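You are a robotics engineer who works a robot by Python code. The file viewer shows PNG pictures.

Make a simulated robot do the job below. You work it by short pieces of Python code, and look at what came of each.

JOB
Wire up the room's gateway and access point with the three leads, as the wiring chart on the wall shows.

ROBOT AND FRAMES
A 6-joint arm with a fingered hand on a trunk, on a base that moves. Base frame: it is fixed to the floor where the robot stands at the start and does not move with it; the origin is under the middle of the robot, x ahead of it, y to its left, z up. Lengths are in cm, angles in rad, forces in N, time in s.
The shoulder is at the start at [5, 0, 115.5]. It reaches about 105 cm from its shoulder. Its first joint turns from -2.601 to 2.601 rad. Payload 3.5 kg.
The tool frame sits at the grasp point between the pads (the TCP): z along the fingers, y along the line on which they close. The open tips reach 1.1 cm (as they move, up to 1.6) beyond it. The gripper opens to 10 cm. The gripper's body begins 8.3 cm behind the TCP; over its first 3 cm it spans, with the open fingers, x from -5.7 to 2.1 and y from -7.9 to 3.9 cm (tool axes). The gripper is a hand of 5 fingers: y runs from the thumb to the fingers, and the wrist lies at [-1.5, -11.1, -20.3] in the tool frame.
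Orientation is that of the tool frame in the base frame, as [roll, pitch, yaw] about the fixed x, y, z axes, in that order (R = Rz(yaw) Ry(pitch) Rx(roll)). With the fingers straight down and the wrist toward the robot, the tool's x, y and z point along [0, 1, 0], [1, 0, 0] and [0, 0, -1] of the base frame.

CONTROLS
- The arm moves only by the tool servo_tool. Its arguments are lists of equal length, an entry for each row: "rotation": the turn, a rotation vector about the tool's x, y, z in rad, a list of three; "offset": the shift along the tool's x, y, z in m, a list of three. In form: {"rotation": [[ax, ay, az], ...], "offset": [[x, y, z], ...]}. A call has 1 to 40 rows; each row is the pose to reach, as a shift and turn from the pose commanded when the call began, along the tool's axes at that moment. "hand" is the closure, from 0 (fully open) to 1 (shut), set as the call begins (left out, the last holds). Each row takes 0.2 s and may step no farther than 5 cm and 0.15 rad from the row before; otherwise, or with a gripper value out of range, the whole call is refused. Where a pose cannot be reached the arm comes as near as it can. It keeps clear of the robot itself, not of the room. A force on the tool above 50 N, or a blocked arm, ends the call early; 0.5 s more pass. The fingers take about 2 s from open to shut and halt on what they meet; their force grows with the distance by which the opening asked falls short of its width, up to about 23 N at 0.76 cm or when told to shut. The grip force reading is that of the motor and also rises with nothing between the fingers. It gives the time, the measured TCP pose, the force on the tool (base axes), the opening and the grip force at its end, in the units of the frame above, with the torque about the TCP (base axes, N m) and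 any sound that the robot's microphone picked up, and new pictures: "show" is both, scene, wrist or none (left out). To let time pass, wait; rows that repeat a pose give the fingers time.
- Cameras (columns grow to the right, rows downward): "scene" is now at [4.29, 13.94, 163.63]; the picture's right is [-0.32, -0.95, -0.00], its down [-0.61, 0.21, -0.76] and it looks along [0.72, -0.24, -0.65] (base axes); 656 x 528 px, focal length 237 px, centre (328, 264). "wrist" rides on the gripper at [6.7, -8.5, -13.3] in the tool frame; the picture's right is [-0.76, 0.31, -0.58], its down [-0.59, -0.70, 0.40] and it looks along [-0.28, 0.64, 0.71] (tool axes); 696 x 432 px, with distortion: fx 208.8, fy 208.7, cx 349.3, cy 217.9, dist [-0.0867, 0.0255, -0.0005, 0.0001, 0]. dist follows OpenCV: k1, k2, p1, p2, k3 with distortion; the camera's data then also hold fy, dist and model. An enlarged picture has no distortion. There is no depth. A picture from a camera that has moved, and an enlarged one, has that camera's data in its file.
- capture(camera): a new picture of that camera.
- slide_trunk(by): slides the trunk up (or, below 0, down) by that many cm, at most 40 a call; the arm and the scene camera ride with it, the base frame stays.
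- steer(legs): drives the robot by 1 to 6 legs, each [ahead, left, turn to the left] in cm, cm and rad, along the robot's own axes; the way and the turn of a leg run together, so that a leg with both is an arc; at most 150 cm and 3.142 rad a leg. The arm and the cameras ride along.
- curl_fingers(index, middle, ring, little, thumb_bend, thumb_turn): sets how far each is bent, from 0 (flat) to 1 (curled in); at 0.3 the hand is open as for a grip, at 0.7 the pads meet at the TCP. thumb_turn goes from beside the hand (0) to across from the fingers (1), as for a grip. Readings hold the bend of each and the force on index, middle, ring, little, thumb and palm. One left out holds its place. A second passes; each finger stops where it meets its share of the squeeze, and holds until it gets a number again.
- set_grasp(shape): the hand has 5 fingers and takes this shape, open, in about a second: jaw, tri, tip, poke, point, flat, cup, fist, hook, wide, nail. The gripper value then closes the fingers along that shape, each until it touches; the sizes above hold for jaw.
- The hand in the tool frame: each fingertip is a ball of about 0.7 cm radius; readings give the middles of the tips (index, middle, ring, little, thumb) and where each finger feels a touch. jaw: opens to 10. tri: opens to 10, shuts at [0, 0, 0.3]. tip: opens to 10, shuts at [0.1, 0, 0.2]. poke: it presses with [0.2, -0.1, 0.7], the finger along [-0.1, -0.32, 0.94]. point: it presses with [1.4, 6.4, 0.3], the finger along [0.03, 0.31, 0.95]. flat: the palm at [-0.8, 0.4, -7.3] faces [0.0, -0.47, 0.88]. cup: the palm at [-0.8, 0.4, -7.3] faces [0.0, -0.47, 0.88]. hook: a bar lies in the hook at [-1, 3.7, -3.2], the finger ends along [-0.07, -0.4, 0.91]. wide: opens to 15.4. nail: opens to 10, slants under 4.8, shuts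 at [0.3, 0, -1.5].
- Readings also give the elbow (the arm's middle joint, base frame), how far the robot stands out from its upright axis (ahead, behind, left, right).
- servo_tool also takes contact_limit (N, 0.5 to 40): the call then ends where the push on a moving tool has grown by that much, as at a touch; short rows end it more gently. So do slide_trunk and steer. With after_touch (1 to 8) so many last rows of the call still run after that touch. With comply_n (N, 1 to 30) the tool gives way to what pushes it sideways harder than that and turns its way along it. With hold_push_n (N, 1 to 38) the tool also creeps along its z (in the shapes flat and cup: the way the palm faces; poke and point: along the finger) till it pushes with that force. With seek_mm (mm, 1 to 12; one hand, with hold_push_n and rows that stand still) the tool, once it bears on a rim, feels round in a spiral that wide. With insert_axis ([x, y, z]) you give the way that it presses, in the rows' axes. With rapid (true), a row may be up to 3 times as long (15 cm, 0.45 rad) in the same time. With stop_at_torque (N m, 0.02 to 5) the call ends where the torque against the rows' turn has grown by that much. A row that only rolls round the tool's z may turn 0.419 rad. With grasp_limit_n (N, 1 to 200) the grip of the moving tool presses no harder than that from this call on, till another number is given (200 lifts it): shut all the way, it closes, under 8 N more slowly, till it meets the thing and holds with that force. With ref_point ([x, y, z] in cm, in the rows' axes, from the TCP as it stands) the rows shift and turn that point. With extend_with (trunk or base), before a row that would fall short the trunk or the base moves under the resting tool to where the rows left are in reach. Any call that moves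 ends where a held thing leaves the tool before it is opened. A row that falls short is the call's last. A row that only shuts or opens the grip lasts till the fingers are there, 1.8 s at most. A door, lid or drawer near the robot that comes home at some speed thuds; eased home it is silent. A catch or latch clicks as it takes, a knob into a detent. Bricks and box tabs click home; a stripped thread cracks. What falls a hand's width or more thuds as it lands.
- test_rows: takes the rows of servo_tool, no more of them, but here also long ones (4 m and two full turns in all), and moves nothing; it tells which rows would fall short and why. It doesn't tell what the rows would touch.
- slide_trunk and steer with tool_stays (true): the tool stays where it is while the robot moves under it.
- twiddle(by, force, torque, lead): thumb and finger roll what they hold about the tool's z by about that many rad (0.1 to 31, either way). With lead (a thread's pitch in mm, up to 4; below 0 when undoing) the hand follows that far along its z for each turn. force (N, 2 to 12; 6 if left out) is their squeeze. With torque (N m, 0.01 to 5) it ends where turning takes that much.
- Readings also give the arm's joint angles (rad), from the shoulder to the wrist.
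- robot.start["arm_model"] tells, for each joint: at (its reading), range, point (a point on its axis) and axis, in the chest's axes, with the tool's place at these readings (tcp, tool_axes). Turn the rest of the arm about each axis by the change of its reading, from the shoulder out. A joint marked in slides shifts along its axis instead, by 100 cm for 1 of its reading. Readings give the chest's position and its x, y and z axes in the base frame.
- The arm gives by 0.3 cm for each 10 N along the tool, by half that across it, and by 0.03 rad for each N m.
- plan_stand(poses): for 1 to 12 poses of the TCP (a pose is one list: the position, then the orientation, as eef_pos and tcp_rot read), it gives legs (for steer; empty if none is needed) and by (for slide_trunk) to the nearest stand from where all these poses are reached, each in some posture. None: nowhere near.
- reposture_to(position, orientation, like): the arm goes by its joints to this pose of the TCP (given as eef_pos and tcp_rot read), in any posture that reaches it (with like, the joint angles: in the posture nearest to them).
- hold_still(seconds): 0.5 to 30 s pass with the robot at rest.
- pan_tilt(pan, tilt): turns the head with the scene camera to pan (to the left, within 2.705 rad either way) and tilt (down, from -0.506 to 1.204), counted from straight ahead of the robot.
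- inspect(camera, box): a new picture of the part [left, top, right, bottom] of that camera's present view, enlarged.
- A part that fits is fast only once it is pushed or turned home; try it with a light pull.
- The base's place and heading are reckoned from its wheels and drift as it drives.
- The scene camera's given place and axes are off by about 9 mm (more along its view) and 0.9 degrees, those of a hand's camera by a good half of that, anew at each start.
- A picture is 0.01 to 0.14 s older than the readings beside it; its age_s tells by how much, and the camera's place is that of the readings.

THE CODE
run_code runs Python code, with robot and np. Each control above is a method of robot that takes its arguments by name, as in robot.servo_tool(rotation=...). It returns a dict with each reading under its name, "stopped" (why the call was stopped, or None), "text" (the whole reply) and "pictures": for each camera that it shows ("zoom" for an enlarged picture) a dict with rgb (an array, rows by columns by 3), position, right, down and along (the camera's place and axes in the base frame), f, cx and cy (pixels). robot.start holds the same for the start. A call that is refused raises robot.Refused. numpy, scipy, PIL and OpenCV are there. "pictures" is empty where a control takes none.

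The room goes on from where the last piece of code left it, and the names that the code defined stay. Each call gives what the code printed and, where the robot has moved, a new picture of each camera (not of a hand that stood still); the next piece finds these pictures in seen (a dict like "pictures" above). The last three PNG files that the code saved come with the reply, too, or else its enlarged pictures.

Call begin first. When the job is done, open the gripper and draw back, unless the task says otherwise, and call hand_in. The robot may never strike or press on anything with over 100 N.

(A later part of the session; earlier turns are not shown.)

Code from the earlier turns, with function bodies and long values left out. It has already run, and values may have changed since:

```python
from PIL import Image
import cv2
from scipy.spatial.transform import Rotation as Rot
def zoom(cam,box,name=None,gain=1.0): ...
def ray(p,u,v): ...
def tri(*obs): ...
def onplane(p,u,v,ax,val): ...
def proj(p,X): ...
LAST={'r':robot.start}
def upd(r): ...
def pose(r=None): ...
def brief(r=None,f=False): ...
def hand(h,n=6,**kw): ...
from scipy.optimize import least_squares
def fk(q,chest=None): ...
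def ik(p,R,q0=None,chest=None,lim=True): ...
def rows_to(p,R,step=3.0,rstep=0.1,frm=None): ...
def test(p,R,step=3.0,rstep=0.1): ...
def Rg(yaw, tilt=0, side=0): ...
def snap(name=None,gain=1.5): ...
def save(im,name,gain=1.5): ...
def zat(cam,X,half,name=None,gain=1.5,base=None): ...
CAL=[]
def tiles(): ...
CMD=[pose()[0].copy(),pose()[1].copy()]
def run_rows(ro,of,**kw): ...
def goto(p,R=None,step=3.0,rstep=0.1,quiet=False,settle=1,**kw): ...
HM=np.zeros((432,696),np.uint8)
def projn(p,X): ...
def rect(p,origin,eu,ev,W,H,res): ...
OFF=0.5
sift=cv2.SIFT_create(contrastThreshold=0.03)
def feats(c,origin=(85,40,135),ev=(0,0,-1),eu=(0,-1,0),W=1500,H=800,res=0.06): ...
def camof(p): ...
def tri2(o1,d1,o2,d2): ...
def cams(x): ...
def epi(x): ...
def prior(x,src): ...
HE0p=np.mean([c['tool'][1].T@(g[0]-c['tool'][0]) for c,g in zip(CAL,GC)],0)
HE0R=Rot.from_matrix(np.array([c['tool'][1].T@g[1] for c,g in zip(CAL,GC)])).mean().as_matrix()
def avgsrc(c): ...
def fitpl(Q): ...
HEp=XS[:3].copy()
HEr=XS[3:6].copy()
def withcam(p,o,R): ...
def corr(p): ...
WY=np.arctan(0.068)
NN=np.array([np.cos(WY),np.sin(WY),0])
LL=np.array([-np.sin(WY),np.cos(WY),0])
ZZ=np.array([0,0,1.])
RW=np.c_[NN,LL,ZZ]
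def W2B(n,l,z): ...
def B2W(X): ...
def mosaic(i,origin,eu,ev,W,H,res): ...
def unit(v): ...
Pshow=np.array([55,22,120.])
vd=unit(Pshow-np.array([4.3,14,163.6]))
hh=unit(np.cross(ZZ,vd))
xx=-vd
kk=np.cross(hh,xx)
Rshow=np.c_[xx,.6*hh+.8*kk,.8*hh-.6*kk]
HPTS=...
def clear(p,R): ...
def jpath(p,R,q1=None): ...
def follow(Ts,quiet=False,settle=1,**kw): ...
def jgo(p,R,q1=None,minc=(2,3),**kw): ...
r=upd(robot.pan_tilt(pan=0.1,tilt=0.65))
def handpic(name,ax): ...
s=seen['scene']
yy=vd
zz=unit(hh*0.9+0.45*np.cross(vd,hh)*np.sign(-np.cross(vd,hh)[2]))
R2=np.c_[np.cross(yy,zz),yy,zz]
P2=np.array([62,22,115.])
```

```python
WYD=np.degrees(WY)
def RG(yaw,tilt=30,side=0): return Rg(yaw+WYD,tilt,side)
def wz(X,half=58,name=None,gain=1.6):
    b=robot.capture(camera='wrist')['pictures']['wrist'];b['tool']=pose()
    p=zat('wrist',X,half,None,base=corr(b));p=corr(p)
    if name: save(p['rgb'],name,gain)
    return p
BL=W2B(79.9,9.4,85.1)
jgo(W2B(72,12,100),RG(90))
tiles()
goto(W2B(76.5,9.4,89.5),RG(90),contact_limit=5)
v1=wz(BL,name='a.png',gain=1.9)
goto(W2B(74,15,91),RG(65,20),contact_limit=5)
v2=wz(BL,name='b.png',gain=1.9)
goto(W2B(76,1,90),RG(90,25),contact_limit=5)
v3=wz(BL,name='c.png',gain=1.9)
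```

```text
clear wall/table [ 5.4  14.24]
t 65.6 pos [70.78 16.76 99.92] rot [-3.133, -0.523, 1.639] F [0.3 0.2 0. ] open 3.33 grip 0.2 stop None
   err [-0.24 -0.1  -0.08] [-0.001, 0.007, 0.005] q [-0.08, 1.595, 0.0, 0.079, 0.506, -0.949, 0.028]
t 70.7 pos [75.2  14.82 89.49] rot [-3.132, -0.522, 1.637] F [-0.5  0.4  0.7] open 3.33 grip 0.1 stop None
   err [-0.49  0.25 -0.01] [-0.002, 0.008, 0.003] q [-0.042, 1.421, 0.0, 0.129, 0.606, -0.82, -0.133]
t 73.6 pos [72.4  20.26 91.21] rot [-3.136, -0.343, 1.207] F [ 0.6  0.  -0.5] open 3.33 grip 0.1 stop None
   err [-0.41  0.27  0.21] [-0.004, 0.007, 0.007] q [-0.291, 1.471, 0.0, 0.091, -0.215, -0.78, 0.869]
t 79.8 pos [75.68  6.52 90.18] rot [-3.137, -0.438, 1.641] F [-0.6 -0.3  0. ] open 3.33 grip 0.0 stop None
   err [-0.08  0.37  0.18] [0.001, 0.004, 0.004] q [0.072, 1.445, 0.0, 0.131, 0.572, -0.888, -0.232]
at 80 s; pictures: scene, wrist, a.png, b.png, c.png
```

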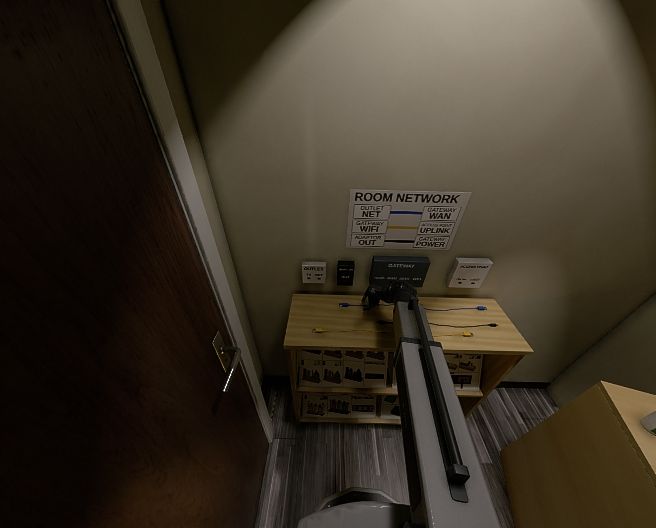

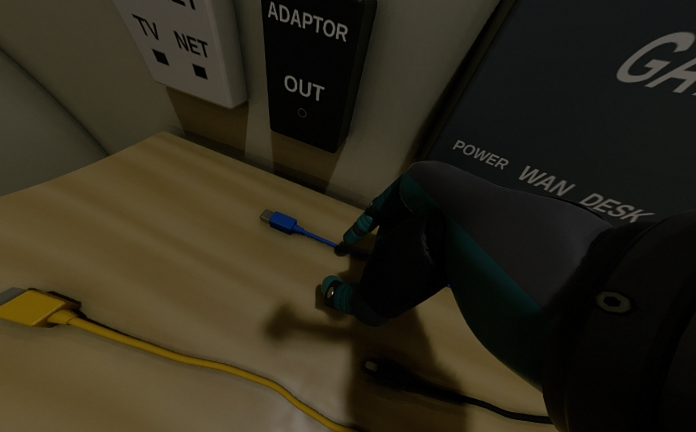

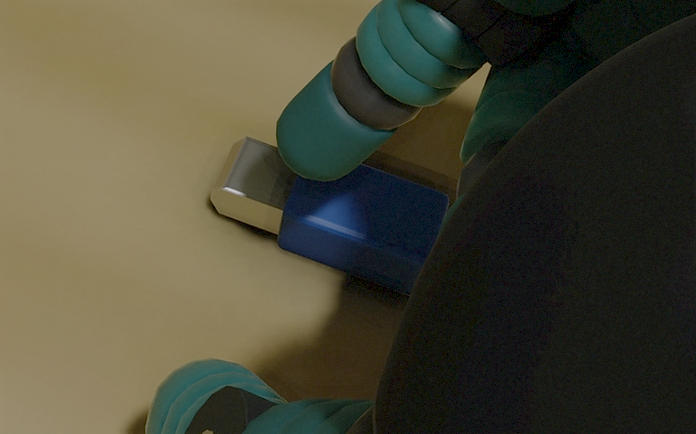

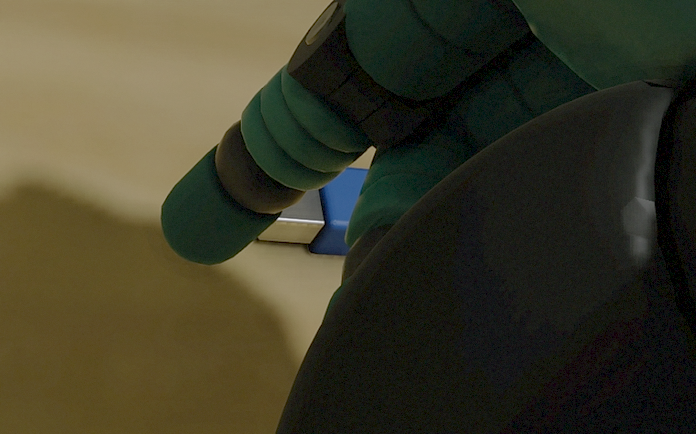

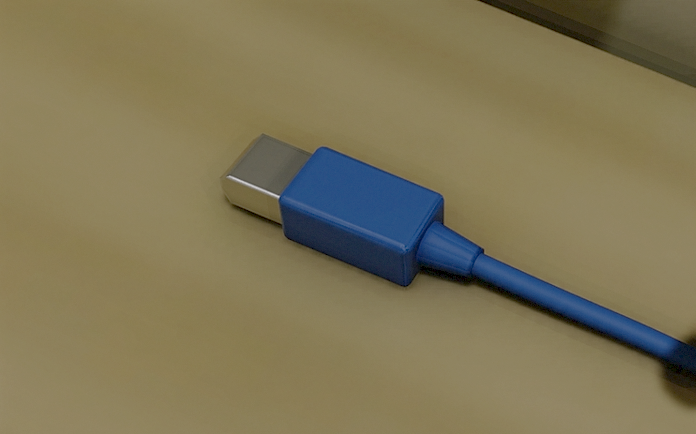

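```python
def sync(): CMD[0],CMD[1]=pose()
sync()
goto(W2B(74,3,97),RG(80,25))
jgo(W2B(73,10,96),RG(0,30))
tiles()
v4=wz(BL,name='a.png',gain=1.7)
sync();jgo(W2B(75,-12,100),RG(10,45))
tiles()
sync();jgo(W2B(76,-38,100),RG(20,45))
tiles()
save(CAL[-1]['full']['rgb'],'b.png');save(CAL[-3]['full']['rgb'],'c.png')
```

```text
t 80.8 pos [73.77  7.86 96.68] rot [3.137, -0.436, 1.467] F [0.5 0.2 0.6] open 3.33 grip 0.1 stop None
   err [ 0.14 -0.15 -0.32] [-0.001, -0.004, 0.001] q [0.016, 1.552, 0.0, 0.086, 0.379, -0.869, 0.094]
clear wall/table [3.84 5.63]
t 85.0 pos [72.01 14.86 95.86] rot [3.138, -0.527, 0.069] F [ 0.2 -0.3  0. ] open 3.33 grip 0.0 stop None
   err [-0.14 -0.07 -0.14] [-0.003, -0.004, -0.001] q [-0.429, 1.522, 0.0, 0.124, -0.803, -1.372, 2.217]
clear wall/table [ 6.65 10.34]
t 87.0 pos [75.6  -6.64 99.88] rot [-3.138, -0.778, 0.246] F [-0.8  0.3 -0.5] open 3.33 grip 0.0 stop None
   err [-0.04  0.24 -0.12] [0.001, 0.008, 0.006] q [-0.005, 1.529, 0.0, 0.052, -0.695, -0.78, 1.916]
clear wall/table [ 4.35 12.76]
t 90.2 pos [ 78.37 -33.07  99.77] rot [3.141, -0.792, 0.413] F [-0.1  0.1 -0.2] open 3.33 grip 0.1 stop None
   err [-0.03 -0.31 -0.23] [0.002, -0.006, -0.004] q [0.49, 1.532, 0.0, 0.141, 0.14, -0.564, 0.867]
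at 90 s; pictures: scene, wrist, a.png, b.png, c.png
```

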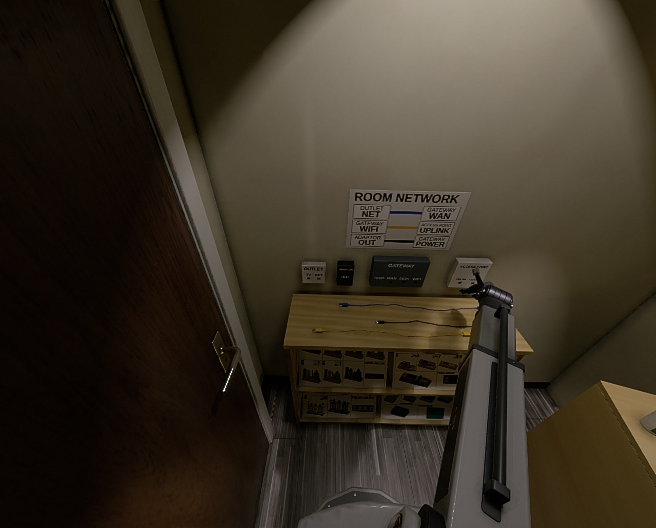

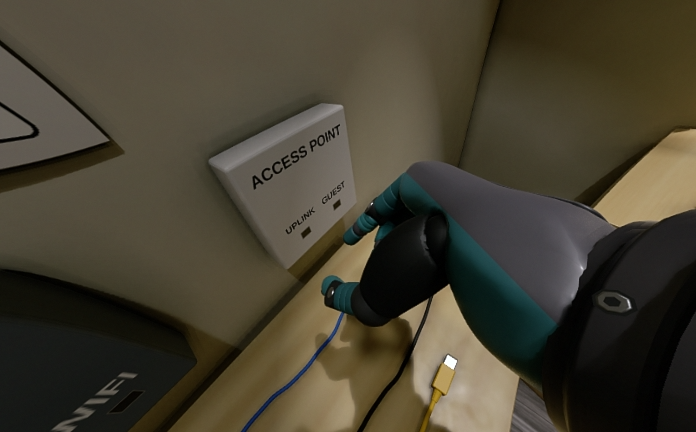

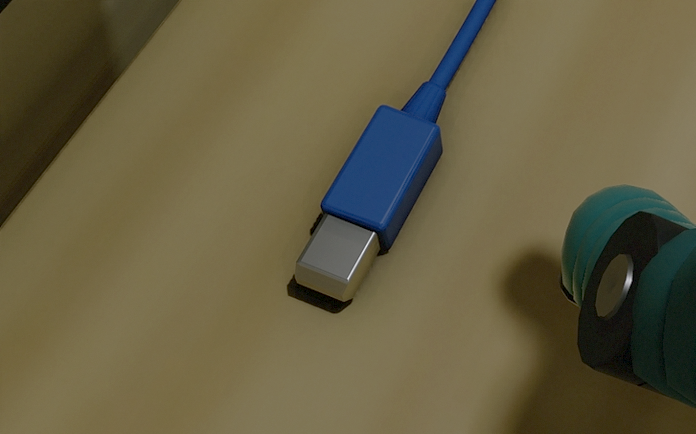

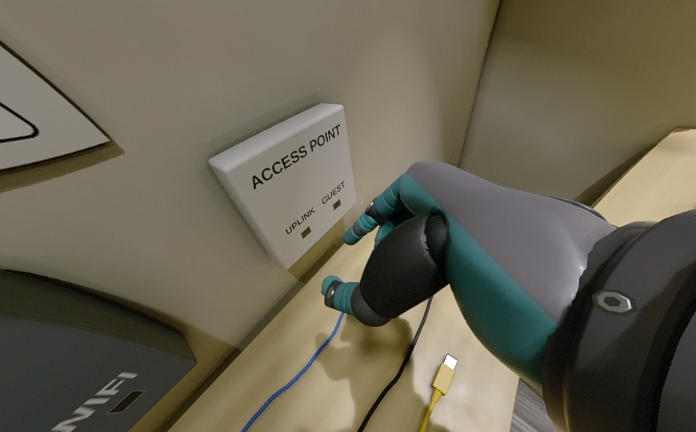

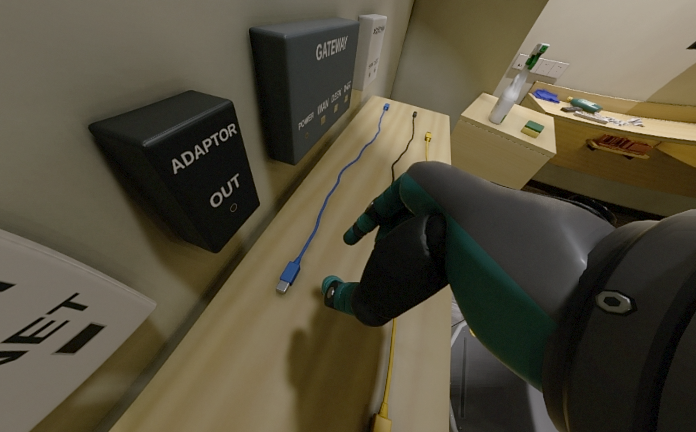

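```python
sync();jgo(W2B(72,-48,100),RG(75,15))
tiles()
cv2.fillPoly(HM,[np.array([(338,235),(372,190),(400,200),(380,330),(318,310),(316,272),(350,272)],np.int32)],1)
def ccal(c):
    d=dict(c);d['tiles']=[corr(p) for p in c['tiles']];return d
def feats2(c):
    K=[];D=[]
    o,eu,ev,res=W2B(84.3,32,135),-LL,-ZZ,0.05
    for p in ccal(c)['tiles']:
        im,m,uv=rect(p,o,eu,ev,1750,860,res)
        b=p['box'];h,w=p['rgb'].shape[:2]
        hm=cv2.resize(HM[b[1]:b[3],b[0]:b[2]],(w,h),interpolation=cv2.INTER_NEAREST)
        m&=cv2.remap(hm,uv[...,0].astype(np.float32),uv[...,1].astype(np.float32),cv2.INTER_NEAREST)==0
        m=cv2.erode(m.astype(np.uint8),np.ones((21,21),np.uint8))
        if m.sum()<1000: continue
        g=cv2.cvtColor(im,cv2.COLOR_RGB2GRAY).astype(float)/255;g=(np.clip(g**(1/1.8)*1.4,0,1)*255).astype(np.uint8)
        k,d=sift.detectAndCompute(g,m)
        if d is None: continue
        for kk,dd in zip(k,d):
            if kk.size>25: continue
            X=o+(kk.pt[0]-.25)*res*eu+(kk.pt[1]-.25)*res*ev
            dv=X-p['position'];K.append([dv@p['right']/(dv@p['along']),dv@p['down']/(dv@p['along']),kk.angle,kk.size,*X]);D.append(dd)
    return np.array(K),np.array(D)
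FE=[feats2(c) for c in CAL];print([len(k) for k,d in FE])
CC=[camof(corr(c['full'])) for c in CAL];M=[]
for i in range(len(CAL)):
  for j in range(i+1,len(CAL)):
    (k1,d1),(k2,d2)=FE[i],FE[j];o1,R1=CC[i];o2,R2=CC[j];n=0
    for ms in cv2.BFMatcher().knnMatch(d1,d2,k=3):
        for m in ms:
            if m.distance>190: break
            a,b=k1[m.queryIdx],k2[m.trainIdx]
            if abs((a[2]-b[2]+180)%360-180)>15: continue
            X,e=tri2(o1,R1@np.r_[a[:2],1],o2,R2@np.r_[b[:2],1])
            if e<0.5 and 82.5<X@NN<89: M.append((i,j,a[:2],b[:2],X));n+=1;break
    if j>7: print(i,j,n,end=' | ')
I=np.array([m[0] for m in M]);J=np.array([m[1] for m in M]);A_=np.array([np.r_[m[2],1] for m in M]);B_=np.array([np.r_[m[3],1] for m in M])
N=len(CAL);GC=[camof(c['full']) for c in CAL];src=[avgsrc(c) for c in CAL]
x=np.r_[HEp,HEr,np.concatenate([np.r_[CC[i][0]-GC[i][0],Rot.from_matrix(GC[i][1].T@CC[i][1]).as_rotvec()] for i in range(N)])]
for sc in [.005,.002,.001,.0005,.0005]:
    w=1/(1+(epi(x)/sc)**2)**2
    s=least_squares(lambda x:np.r_[np.sqrt(w)*epi(x)/0.002,(prior(x,src)/np.array([.05]*3+[.001]*3)).ravel(),x[:3]/.4,x[3:6]/.008],x);x=s.x
print();print(np.round(x[:3],3),np.round(x[3:6],4).tolist(),np.sqrt(np.diag(np.linalg.inv(s.jac.T@s.jac)))[:6]*[1,1,1,100,100,100])
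print(np.round(prior(x,src)*np.array([1,1,1,100,100,100]),2))
XS=x;C=cams(x);e=epi(x);P=[]
for k in np.where(abs(e)<3e-4)[0]:
    i,j=I[k],J[k]
    if np.linalg.norm(C[i][0]-C[j][0])<10: continue
    X,_=tri2(C[i][0],C[i][1]@A_[k],C[j][0],C[j][1]@B_[k]);P.append(X)
P=np.array(P);PW=P@RW
for nm,m in [('chart',PW[:,2]>112),('gw',(PW[:,2]<108)&(P[:,1]<5)&(P[:,1]>-20)),('ad',(PW[:,2]<108)&(P[:,1]>8)&(P[:,1]<19)),('ou',(PW[:,2]<108)&(P[:,1]>21)),('ap',(PW[:,2]<108)&(PW[:,1]<-35))]: print(nm,np.median(PW[m,0]),fitpl(PW[m]))
save(np.zeros((4,4,3),np.uint8),'a.png')
```

```text
clear wall/table [ 4.68 12.43]
t 93.2 pos [ 75.1  -43.05 100.26] rot [3.139, -0.262, 1.384] F [0.8 0.3 0.4] open 3.33 grip 0.1 stop None
   err [ 0.01 -0.05  0.26] [-0.0, -0.002, 0.006] q [0.686, 1.623, 0.0, 0.271, 0.534, -1.169, -0.506]
[945, 652, 496, 267, 585, 1259, 1375, 1682, 257, 830, 962, 271, 298]
0 8 4 | 0 9 280 | 0 10 218 | 0 11 0 | 0 12 29 | 1 8 0 | 1 9 181 | 1 10 287 | 1 11 0 | 1 12 93 | 2 8 0 | 2 9 172 | 2 10 271 | 2 11 0 | 2 12 48 | 3 8 24 | 3 9 87 | 3 10 11 | 3 11 0 | 3 12 7 | 4 8 167 | 4 9 90 | 4 10 0 | 4 11 0 | 4 12 0 | 5 8 127 | 5 9 212 | 5 10 205 | 5 11 14 | 5 12 20 | 6 8 74 | 6 9 135 | 6 10 47 | 6 11 0 | 6 12 0 | 7 8 109 | 7 9 201 | 7 10 146 | 7 11 0 | 7 12 1 | 8 9 24 | 8 10 0 | 8 11 0 | 8 12 0 | 9 10 142 | 9 11 3 | 9 12 12 | 10 11 39 | 10 12 89 | 11 12 128 | 
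[0.2  0.16 0.41] [0.0053, -0.0006, -0.0101] [0.03 0.04 0.07 0.08 0.08 0.09]
[[-0.04  0.02 -0.03  0.    0.01 -0.02]
 [-0.05  0.06  0.02  0.03 -0.04 -0.06]
 [-0.02 -0.06 -0.   -0.07 -0.02  0.  ]
 [ 0.02  0.   -0.01 -0.03 -0.01  0.02]
 [ 0.   -0.01  0.03  0.01  0.03  0.05]
 [ 0.   -0.1  -0.   -0.02  0.08  0.07]
 [ 0.03 -0.03  0.05 -0.04 -0.03 -0.01]
 [ 0.    0.04 -0.03  0.15 -0.02 -0.04]
 [ 0.02  0.    0.    0.    0.01 -0.02]
 [-0.03  0.05 -0.03 -0.03  0.01 -0.05]
 [ 0.05  0.03 -0.02 -0.01 -0.01  0.02]
 [ 0.    0.    0.04  0.01 -0.    0.01]
 [ 0.02 -0.   -0.03  0.    0.01  0.03]]
chart 87.37894843702601 ([87.4066, 0.0004, -0.0014], 967, np.float64(0.010489553068239843))
gw 83.78167825625346 ([83.7946, 0.0015, 0.0006], 2649, np.float64(0.013024186248259184))
ad 83.79109472177976 ([83.7722, 0.0022, -0.0004], 1011, np.float64(0.008407775410958607))
ou 84.8147037120829 ([84.6807, 0.0063, 0.0037], 485, np.float64(0.014519016568371512))
ap 84.27841846342336 ([84.168, -0.0024, 0.0034], 214, np.float64(0.011910566166591252))
at 93 s; pictures: scene, wrist
```

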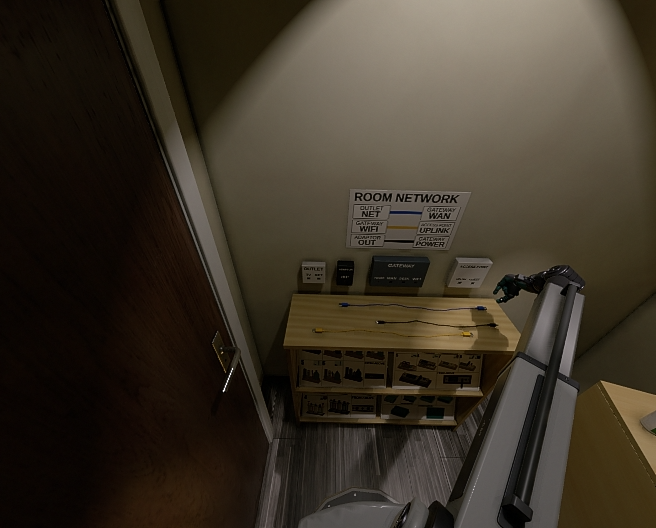

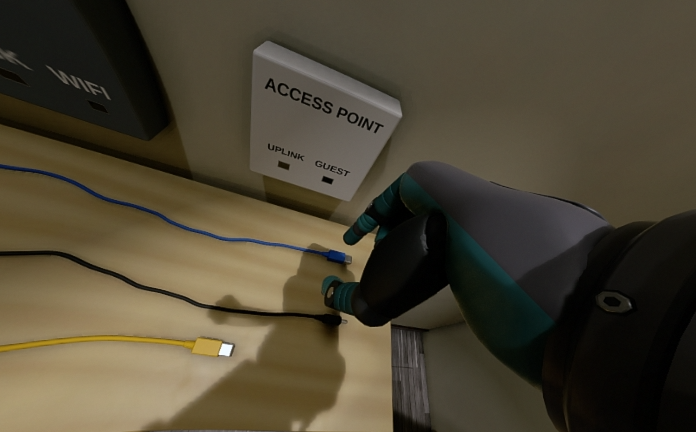

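```python
HEp_old,HEr_old=HEp.copy(),HEr.copy()
def recorr(p):
    o,R=camof(p);R0=R@Rot.from_rotvec(HEr_old).as_matrix().T;o0=o-R0@HEp_old
    return withcam(p,o0+R0@XS[:3],R0@Rot.from_rotvec(XS[3:6]).as_matrix())
v1,v3,v4=[recorr(v) for v in (v1,v3,v4)]
HEp=XS[:3].copy();HEr=XS[3:6].copy()
PORT={'POWER':[83.79,-5.10,95.9],'WAN':[83.78,-10.42,95.9],'WIFI':[83.77,-21.14,95.9],'OUT':[83.79,9.42,95.9],'NET':[84.80,20.74,95.9],'UPLINK':[84.27,-42.0,95.9]}
vw={'POWER':[1,2,7],'WAN':[1,2,10],'WIFI':[1,2,12],'OUT':[3,8,9],'NET':[4,5,8],'UPLINK':[11,12,5]}
rows=[]
for k in range(3):
    row=[]
    for nm,(n,l,z) in PORT.items():
        im=mosaic(vw[nm][k],W2B(n,l+2,z+2),-LL,-ZZ,200,200,0.02).copy();im[100,::4]=(255,0,0);im[::4,100]=(255,0,0);row.append(im)
    rows.append(np.hstack(row))
save(np.vstack(rows),'a.png',2)
# plug corners
pts={'top_front_near':[(v3,281,199),(v4,384,231)],'top_front_far':[(v3,321,146),(v4,320,207)],'top_back_near':[(v3,408,252),(v4,440,126)],'top_back_far':[(v3,444,195),(v4,382,104)],
'bot_front_near':[(v3,285,238),(v4,386,251)],'bot_back_near':[(v3,408,287),(v4,442,153)],'nose_top_near':[(v3,229,177),(v4,347,279),(v1,226,188)],'nose_top_far':[(v3,262,134),(v4,297,260),(v1,247,138)],'nose_bot_near':[(v3,232,204),(v4,350,299),(v1,220,214)],'boot_end':[(v3,478,263),(v4,433,88)]}
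for k,o in pts.items():
    X,e=tri(*o);print(k,B2W(X),e)
```

```text
top_front_near [78.71 10.18 86.33] [0.01, 0.01]
top_front_far [80.11 10.21 86.33] [0.02, 0.02]
top_back_near [78.72  7.69 86.35] [0.02, 0.02]
top_back_far [80.09  7.71 86.41] [0.02, 0.02]
bot_front_near [78.74 10.18 85.17] [0.05, 0.05]
bot_back_near [78.74  7.73 85.15] [0.01, 0.01]
nose_top_near [78.87 11.31 86.15] [0.03, 0.09, 0.06]
nose_top_far [79.94 11.34 86.2 ] [0.02, 0.09, 0.07]
nose_bot_near [78.88 11.38 85.26] [0.02, 0.07, 0.06]
boot_end [79.44  6.66 85.78] [0.04, 0.04]
at 93 s; pictures: a.png
```

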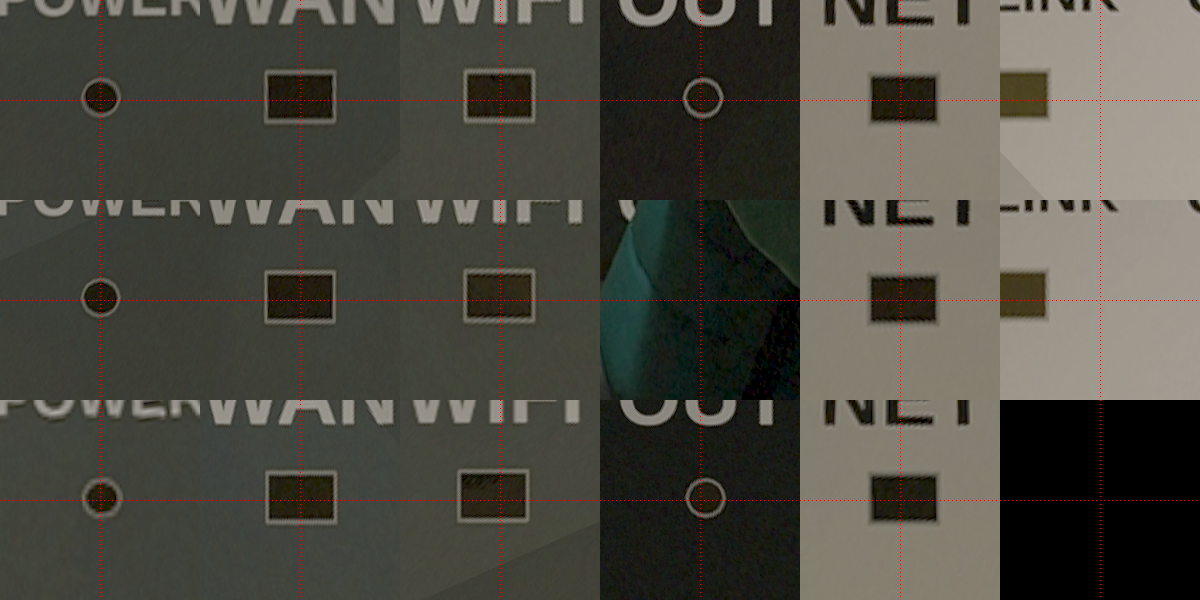

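```python
PORT={'POWER':[83.79,-5.11,95.96],'WAN':[83.78,-10.41,95.97],'WIFI':[83.77,-21.12,95.98],'OUT':[83.79,9.37,95.96],'NET':[84.80,20.68,95.94],'UPLINK':[84.27,-40.31,96.0]}
TZ=85.1;PIN=np.array([0.05,0,0.3])
def best():
    # tool pose from both readings (tcp and wrist camera)
    p=robot.capture(camera='wrist')['pictures']['wrist'];g=camof(p);T=pose()
    R2=g[1]@HE0R.T;p2=g[0]-R2@HE0p
    return (T[0]+p2)/2,Rot.from_matrix(np.array([T[1],R2])).mean().as_matrix()
def sync(): CMD[0],CMD[1]=best()
def fine(p,R,n=3,tol=0.08,rtol=0.006,**kw):
    for i in range(n):
        sync();e=np.linalg.norm(CMD[0]-p);er=np.linalg.norm(Rot.from_matrix(CMD[1]@R.T).as_rotvec())
        if e<tol and er<rtol: break
        r=goto(p,R,step=2,quiet=True,settle=2,**kw)
        if r['stopped']: print('STOP',r['stopped']);break
    sync();print('fine err(wall)',B2W(CMD[0]-p),np.round(Rot.from_matrix(CMD[1]@R.T).as_rotvec(),3).tolist(),'F',B2W(LAST['r']['wrist_force']))
    return LAST['r']
def tcp_for(pinch,R): return np.array(pinch,float)-R@PIN
Rb=RG(90,30,-3);BL=W2B(79.41,8.85,85.85)
sync();jgo(W2B(73,9,96),Rb)
hand(0.71,3)
sync();goto(tcp_for(BL+W2B(-4,0,2.3),Rb),Rb)
fine(tcp_for(BL+W2B(-0.1,0,2.0),Rb),Rb,contact_limit=4)
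brief(f=True)
g=wz(BL,name='a.png',gain=1.9)
z=zat('scene',BL+[0,0,4],45,'b.png',1.8)
```

```text
clear wall/table [-0.94  9.94]
Traceback (most recent call last):
  File "code22", line 19, in <module>
    sync();jgo(W2B(73,9,96),Rb)
           ~~~^^^^^^^^^^^^^^^^^
  File "code16", line 24, in jgo
    assert c[0]>minc[0] and c[1]>minc[1]
           ^^^^^^^^^^^^^^^^^^^^^^^^^^^^^
AssertionError
at 93 s; pictures: none, as the robot has not moved
```

```python
def lpath(p,R,step=3,rstep=0.1):
    ro,of=rows_to(p,R,step,rstep,frm=(CMD[0],CMD[1]))
    return [(CMD[0]+CMD[1]@(np.array(o)*100),CMD[1]@Rot.from_rotvec(r).as_matrix()) for r,o in zip(ro,of)]
def chk(Ts,minc=(1.5,2)):
    q=np.array(LAST['r']['joint angles']);em=0
    for p,R in Ts:
        q,e=ik(p,R,q0=q);em=max(em,e)
    c=np.array([clear(*T) for T in Ts]).min(0);print('clear wall/table',c,'ik',round(em,3),q)
    assert em<0.1 and c[0]>minc[0] and c[1]>minc[1]
def lgo(p,R=None,minc=(1.5,2),step=3,rstep=0.1,**kw):
    sync();R=CMD[1].copy() if R is None else R
    Ts=lpath(np.array(p,float),R,step,rstep);chk(Ts,minc);return follow(Ts,**kw)
lgo(W2B(73,9,96),Rb)
hand(0.71,3)
sync();goto(tcp_for(BL+W2B(-4,0,2.3),Rb),Rb)
fine(tcp_for(BL+W2B(-0.1,0,2.0),Rb),Rb,contact_limit=4)
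brief(f=True)
g=wz(BL,name='a.png',gain=1.9)
z=zat('scene',BL+[0,0,4],45,'b.png',1.8)
```

```text
clear wall/table [4.41 9.94] ik 0.0 [-0.03  1.51  0.    0.08  0.6  -0.85 -0.11]
t 98.3 pos [72.78 14.1  95.77] rot [3.085, -0.525, 1.658] F [-0.2 -0.2  0. ] open 3.33 grip 0.0 stop None
   err [ 0.56  0.17 -0.23] [0.002, 0.004, -0.009] q [-0.033, 1.508, 0.0, 0.087, 0.592, -0.846, -0.105]
t 100.4 pos [74.48 13.63 88.56] rot [3.086, -0.525, 1.669] F [-0.1 -0.3  0.2] open 2.94 grip 0.0 stop None
   err [-0.16 -0.12  0.18] [0.002, 0.004, 0.003] q [-0.021, 1.389, 0.0, 0.113, 0.674, -0.763, -0.225]
fine err(wall) [ 0.04 -0.04  0.  ] [-0.001, -0.005, 0.002] F [ 0.05 -0.8  -0.5 ]
t 103.3 pos [78.56 14.08 88.08] rot [3.077, -0.521, 1.674] F [ 0.1 -0.8 -0.5] open 2.94 grip 0.1 stop None
  tips [[-0.06, 2.17, 0.4], [-0.91, -1.3, -3.28], [-2.42, -1.72, -4.11], [-3.3, -1.7, -4.94], [-0.05, -2.31, 0.26]] ff [0.1, 0.1, 0.1, 0.1, 0.0, 0.0] bend [0.57, 0.91, 0.94, 0.96, 0.59, 1.0]
at 103 s; pictures: scene, wrist, a.png, b.png
```

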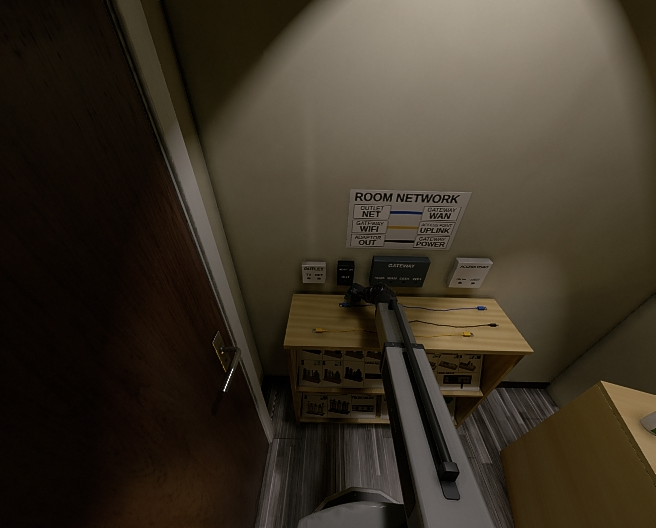

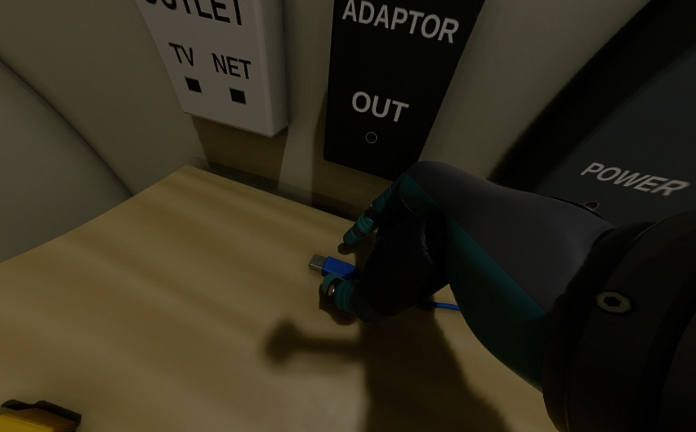

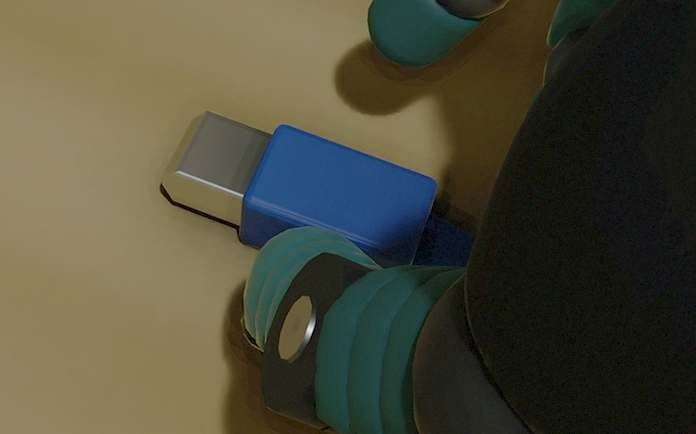

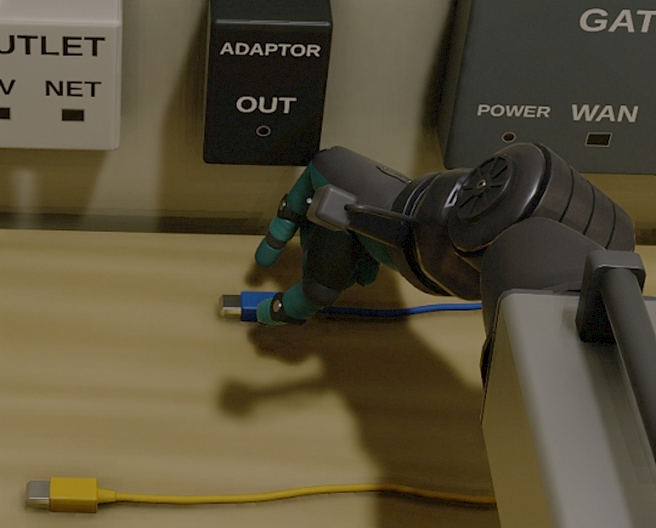

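```python
def boxedges(x0,x1,w,h):
    V=[np.array([x,y,z]) for x in (x0,x1) for y in (-w/2,w/2) for z in (-h/2,h/2)]
    return [(V[i],V[j]) for i in range(8) for j in range(i+1,8) if bin(i^j).count('1')==1]
RJ=boxedges(-1.3,1.3,1.5,1.25)+boxedges(1.3,2.42,1.15,0.85)
def overlay(p,T,edges=RJ,name='a.png',gain=1.9,extra=[],tips=True):
    im=(np.clip((p['rgb']/255.)**(1/gain),0,1)*255).astype(np.uint8).copy()
    def px(X): return tuple(np.round((proj(p,X)-OFF)*16).astype(int).tolist())
    if T is not None:
        for a,b in edges: cv2.line(im,px(T[0]+T[1]@a),px(T[0]+T[1]@b),(255,0,0),1,cv2.LINE_AA,4)
    for a,b in extra: cv2.line(im,px(a),px(b),(0,255,0),1,cv2.LINE_AA,4)
    if tips:
        t0=p['tool']
        for k in (0,4):
            X=t0[0]+t0[1]@np.array(LAST['r']['fingertips'][k]);cv2.circle(im,px(X),int(16*0.7*p['f']/((X-p['position'])@p['along'])),(255,255,0),1,cv2.LINE_AA,4)
    Image.fromarray(im).save(name)
def Rz(d): return Rot.from_euler('z',d,degrees=True).as_matrix()
TB=(W2B(79.41,8.95,85.73),Rz(90+WYD))
overlay(g,TB,name='a.png')
sync();r=goto(tcp_for(BL+W2B(-0.05,0,0.5),Rb),Rb,step=0.5,contact_limit=2.5)
sync();r=goto(tcp_for(BL+W2B(-0.05,0,-0.4),Rb),Rb,step=0.1,contact_limit=2.0);print(r['text'][:300])
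sync();print('pinch',B2W(CMD[0]+CMD[1]@PIN));brief(f=True)
g=wz(BL);overlay(g,TB,name='b.png')
```

```text
t 104.5 pos [78.35 13.98 86.56] rot [3.084, -0.523, 1.661] F [ 0.1 -0.7  0.3] open 2.94 grip 0.0 stop None
   err [-0.23 -0.04 -0.02] [-0.0, 0.002, -0.006] q [-0.03, 1.37, 0.0, 0.155, 0.674, -0.737, -0.223]
t 106.1 pos [78.63 13.97 86.33] rot [3.087, -0.521, 1.657] F [0.4 0.2 1.5] open 2.93 grip 0.0 stop stopped in row 6: the force on the tool changed by as much as was asked; the commanded pose now lies on the row's line, as far along as the tool got
   err [ 0.05 -0.05  0.65] [-0.002, 0.005, -0.009] q [-0.03, 1.368, 0.0, 0.157, 0.674, -0.737, -0.225]
t: 106.1
eef_pos: [78.63, 13.97, 86.33]
tcp_rot: [3.087, -0.521, 1.657]
wrist_force: [0.4, 0.2, 1.5]
wrist_torque: [0.0, 0.03, -0.02]
opening: 2.93
grip_force: 0.0
shape: tip
bend: [0.57, 0.91, 0.94, 0.96, 0.58, 1.0]
finger forces: [0.0, 0.0, 0.0, 0.0, 0.7, 0.0]
fingertips: [[-0.06, 2.17, 0.4], [-0.
pinch [79.37  8.76 86.08]
t 106.1 pos [78.63 13.97 86.33] rot [3.087, -0.521, 1.657] F [0.4 0.2 1.5] open 2.93 grip 0.0 stop stopped in row 6: the force on the tool changed by as much as was asked; the commanded pose now lies on the row's line, as far along as the tool got
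  tips [[-0.06, 2.17, 0.4], [-0.91, -1.3, -3.28], [-2.42, -1.72, -4.11], [-3.3, -1.7, -4.94], [-0.05, -2.31, 0.26]] ff [0.0, 0.0, 0.0, 0.0, 0.7, 0.0] bend [0.57, 0.91, 0.94, 0.96, 0.58, 1.0]
at 106 s; pictures: scene, wrist, a.png, b.png
```

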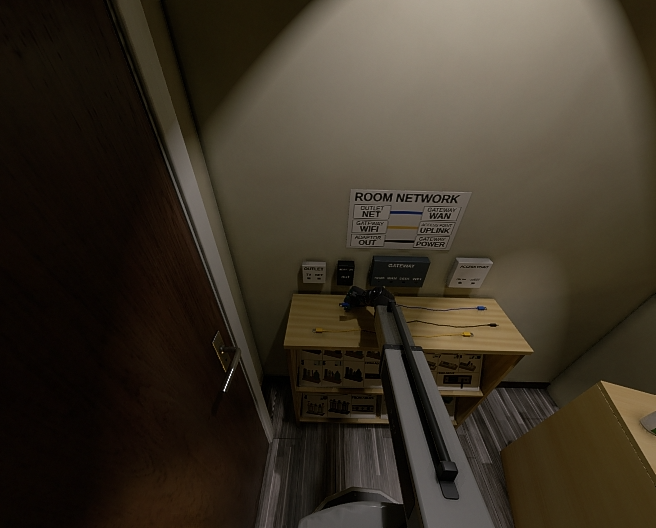

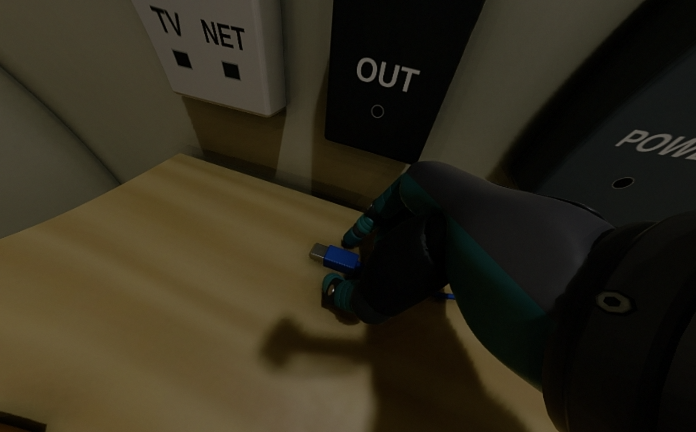

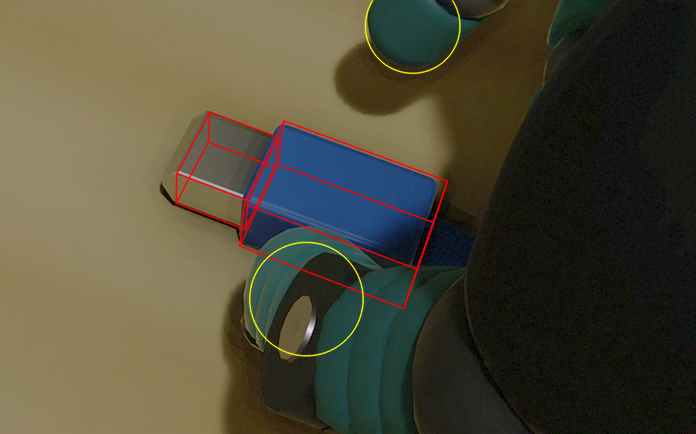

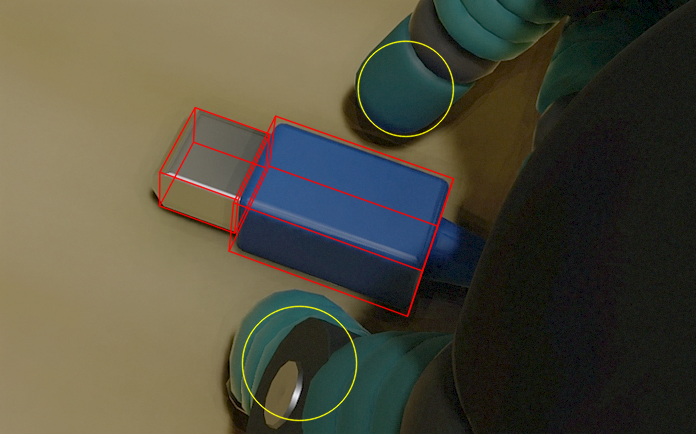

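```python
Rb=RG(90,30,0)
sync();goto(tcp_for(W2B(79.41,8.85,86.4),Rb),Rb,quiet=True)
fine(tcp_for(W2B(79.43,8.85,86.3),Rb),Rb,contact_limit=3)
r=goto(tcp_for(W2B(79.43,8.85,85.5),Rb),Rb,step=0.08,contact_limit=2.0)
sync();print('pinch',B2W(CMD[0]+CMD[1]@PIN));brief(f=True)
r=hand(1.0,10,grasp_limit_n=8);brief(f=True);print(r['text'])
g=wz(BL);overlay(g,TB,name='a.png')
```

```text
fine err(wall) [-0.04  0.02 -0.05] [-0.002, -0.004, 0.001] F [-0.22 -0.29  0.  ]
t 110.3 pos [78.63 13.97 86.27] rot [3.138, -0.522, 1.64] F [-0.6  0.   0.7] open 2.94 grip 0.1 stop stopped in row 7: the force on the tool changed by as much as was asked; the commanded pose now lies on the row's line, as far along as the tool got
   err [-0.03 -0.06  0.54] [-0.001, -0.003, -0.0] q [-0.026, 1.377, 0.0, 0.166, 0.642, -0.785, -0.188]
pinch [79.42  8.73 86.03]
t 110.3 pos [78.63 13.97 86.27] rot [3.138, -0.522, 1.64] F [-0.6  0.   0.7] open 2.94 grip 0.1 stop stopped in row 7: the force on the tool changed by as much as was asked; the commanded pose now lies on the row's line, as far along as the tool got
  tips [[-0.06, 2.17, 0.4], [-0.91, -1.3, -3.28], [-2.42, -1.72, -4.11], [-3.3, -1.7, -4.94], [-0.03, -2.22, 0.34]] ff [0.1, 0.0, 0.0, 0.0, 0.7, 0.1] bend [0.57, 0.91, 0.94, 0.96, 0.58, 1.0]
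t 113.2 pos [78.64 13.97 86.25] rot [3.138, -0.522, 1.64] F [0.4 0.7 0.4] open 1.13 grip 3.8 stop None
  tips [[0.14, 1.34, 0.28], [-0.79, -1.49, -4.19], [-2.29, -1.89, -4.88], [-3.18, -1.7, -5.63], [0.06, -1.22, 0.29]] ff [3.6, 0.0, 0.0, 0.0, 4.1, 0.1] bend [0.64, 0.97, 0.99, 1.0, 0.67, 1.0]
t: 113.2
eef_pos: [78.64, 13.97, 86.25]
tcp_rot: [3.138, -0.522, 1.64]
wrist_force: [0.4, 0.7, 0.4]
mean force: [-0.25, 0.06, 0.67]
wrist_torque: [-0.01, -0.02, 0.02]
opening: 1.13
grip_force: 3.8
shape: tip
bend: [0.64, 0.97, 0.99, 1.0, 0.67, 1.0]
finger forces: [3.6, 0.0, 0.0, 0.0, 4.1, 0.1]
fingertips: [[0.14, 1.34, 0.28], [-0.79, -1.49, -4.19], [-2.29, -1.89, -4.88], [-3.18, -1.7, -5.63], [0.06, -1.22, 0.29]]
touch: [[0.12, 0.91, 0.27], -, -, -, [-0.03, -0.59, 0.49]]
joint angles: [-0.026, 1.377, 0.0, 0.166, 0.642, -0.785, -0.188]
elbow: [58.39, 1.31, 104.93]
joints allow a turn about the tool's z of: [2.269, -1.745]
trunk travel left (down, up): [-65.0, 6.0]
robot x, y, heading: [-0.08, 0.32, -0.001]
stands out: [83.2, 31.0, 31.0, 31.0]
chest position: [-0.07, -0.01, 115.45]
chest axes: [[1.0, 0.0, 0.0005], [0.0, 1.0, -0.0008], [-0.0005, 0.0008, 1.0]]
head pan, tilt: [0.099, 0.649]
at 113 s; pictures: scene, wrist, a.png
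```

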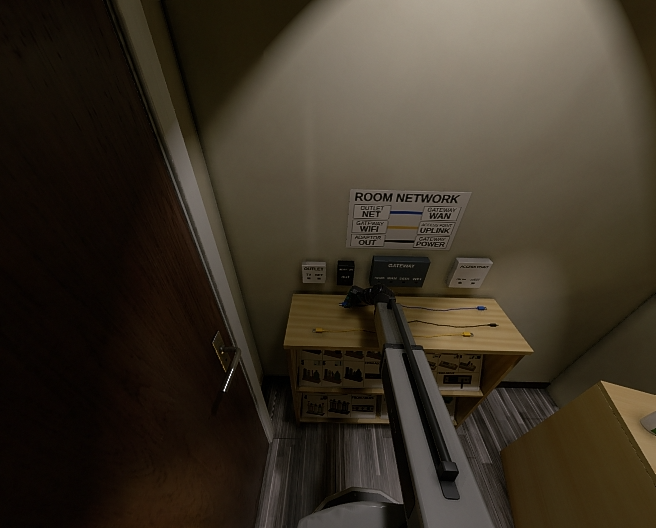

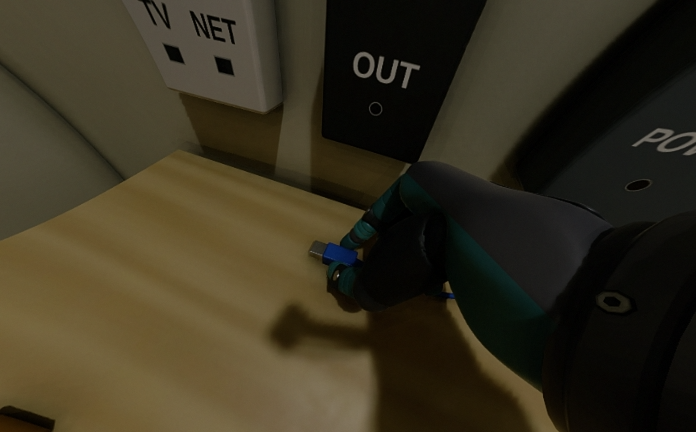

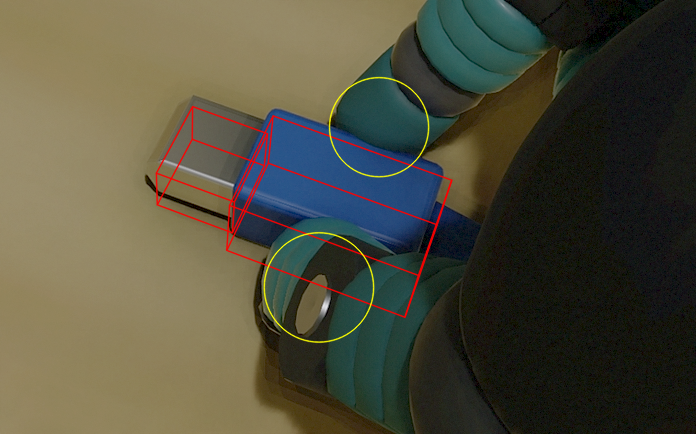

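```python
r=hand(1.0,8,grasp_limit_n=16);brief(f=True);print(r.get('touch'))
sync();T0=(CMD[0].copy(),CMD[1].copy())
TP=(T0[1].T@(TB[0]+W2B(0.1,0.05,0)-T0[0]),T0[1].T@TB[1])   # plug in tool
goto(CMD[0]+W2B(-0.5,0,1.5),step=0.5)
goto(CMD[0]+W2B(-3,0,1.5),step=1);brief(f=True)
def held(TP):
    p,R=best();return (p+R@TP[0],R@TP[1])
TBn=held(TP);g=wz(TBn[0]);overlay(g,TBn,name='a.png')
```

```text
t 114.9 pos [78.64 13.97 86.25] rot [3.138, -0.522, 1.64] F [ 0.9  0.3 -0.2] open 1.0 grip 7.3 stop None
  tips [[0.17, 1.27, 0.28], [-0.85, -1.49, -4.91], [-2.3, -1.95, -5.38], [-3.28, -1.8, -6.19], [0.06, -1.22, 0.29]] ff [7.6, 0.0, 0.0, 0.0, 8.0, 0.0] bend [0.65, 1.0, 1.0, 1.0, 0.67, 1.0]
[[0.15, 0.9, 0.24], None, None, None, [0.02, -0.6, 0.33]]
t 116.0 pos [78.22 13.86 87.83] rot [3.138, -0.521, 1.64] F [-0.5 -0.3  0.1] open 0.99 grip 7.0 stop None
   err [ 0.04 -0.02  0.08] [-0.0, 0.0, -0.001] q [-0.028, 1.398, 0.0, 0.159, 0.63, -0.801, -0.171]
t 117.2 pos [75.11 13.86 89.21] rot [3.136, -0.522, 1.641] F [-0.2 -0.3 -0.9] open 0.99 grip 6.8 stop None
   err [-0.07  0.19 -0.04] [0.001, -0.001, -0.001] q [-0.026, 1.415, 0.0, 0.126, 0.621, -0.813, -0.159]
t 117.2 pos [75.11 13.86 89.21] rot [3.136, -0.522, 1.641] F [-0.2 -0.3 -0.9] open 0.99 grip 6.8 stop None
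  tips [[0.17, 1.27, 0.28], [-0.85, -1.49, -4.91], [-2.3, -1.95, -5.38], [-3.28, -1.8, -6.19], [0.06, -1.22, 0.29]] ff [7.6, 0.0, 0.0, 0.0, 7.6, 0.1] bend [0.65, 1.0, 1.0, 1.0, 0.67, 1.0]
at 117 s; pictures: scene, wrist, a.png
```

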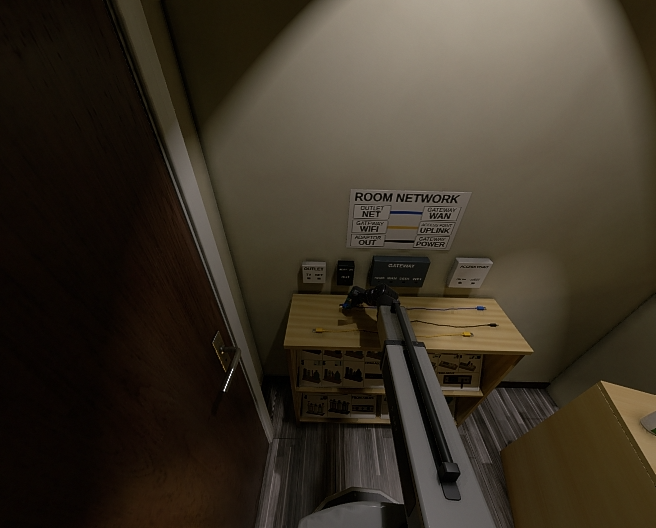

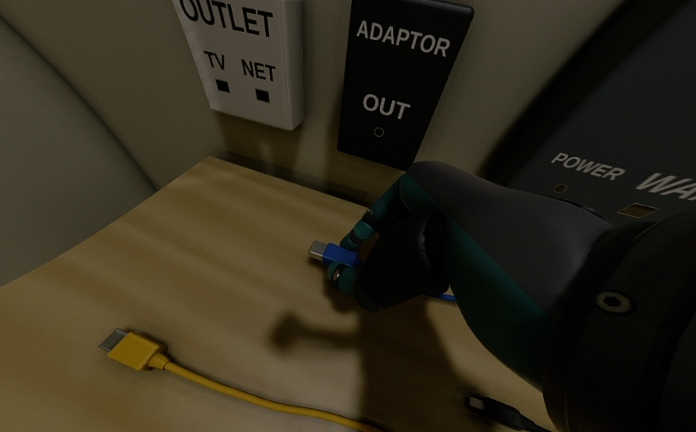

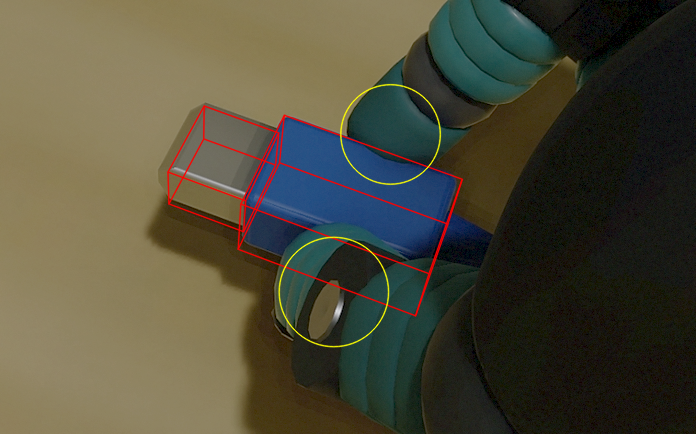

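```python
r=hand(1.0,6,grasp_limit_n=28);brief(f=True)
def tool_for(plugpos,plugR,TP):
    R=plugR@TP[1].T;return np.array(plugpos,float)-R@TP[0],R
lgo(W2B(76,13,95),RG(85,30),minc=(1,1.5),step=2)
p,R=tool_for(W2B(77,20.68,95.94),Rz(WYD),TP)
sync();Ts=lpath(p,R,2,0.07);chk(Ts);follow(Ts)
brief(f=True)
TBn=held(TP);g=wz(TBn[0]+TBn[1]@[1,0,0]);overlay(g,TBn,name='a.png')
z=zat('scene',W2B(76,5,90),75,'b.png',1.6)
```

```text
t 118.6 pos [75.14 13.86 89.18] rot [3.139, -0.521, 1.641] F [ 0.5  0.5 -0.5] open 1.26 grip 10.2 stop None
  tips [[0.11, 1.38, 0.3], [-0.85, -1.49, -4.91], [-2.29, -1.85, -5.48], [-3.15, -1.82, -6.18], [0.04, -1.13, 0.21]] ff [9.6, 0.0, 0.0, 0.1, 9.5, 0.0] bend [0.65, 1.0, 1.0, 1.0, 0.67, 1.0]
clear wall/table [1.41 4.86] ik 0.0 [-0.12  1.51  0.    0.11  0.45 -0.81  0.12]
t 120.1 pos [74.96 18.11 95.03] rot [3.138, -0.533, 1.556] F [ 0.3  0.4 -0.1] open 0.9 grip 10.1 stop None
   err [ 0.02 -0.02  0.03] [0.009, -0.003, 0.003] q [-0.112, 1.508, 0.0, 0.112, 0.469, -0.808, 0.105]
clear wall/table [1.45 9.25] ik 0.0 [-0.56  1.54  0.    0.2  -0.81 -1.48  2.29]
Traceback (most recent call last):
  File "code27", line 6, in <module>
    sync();Ts=lpath(p,R,2,0.07);chk(Ts);follow(Ts)
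                                ~~~^^^^
  File "code23", line 9, in chk
    assert em<0.1 and c[0]>minc[0] and c[1]>minc[1]
           ^^^^^^^^^^^^^^^^^^^^^^^^^^^^^^^^^^^^^^^^
AssertionError
at 120 s; pictures: scene, wrist
```

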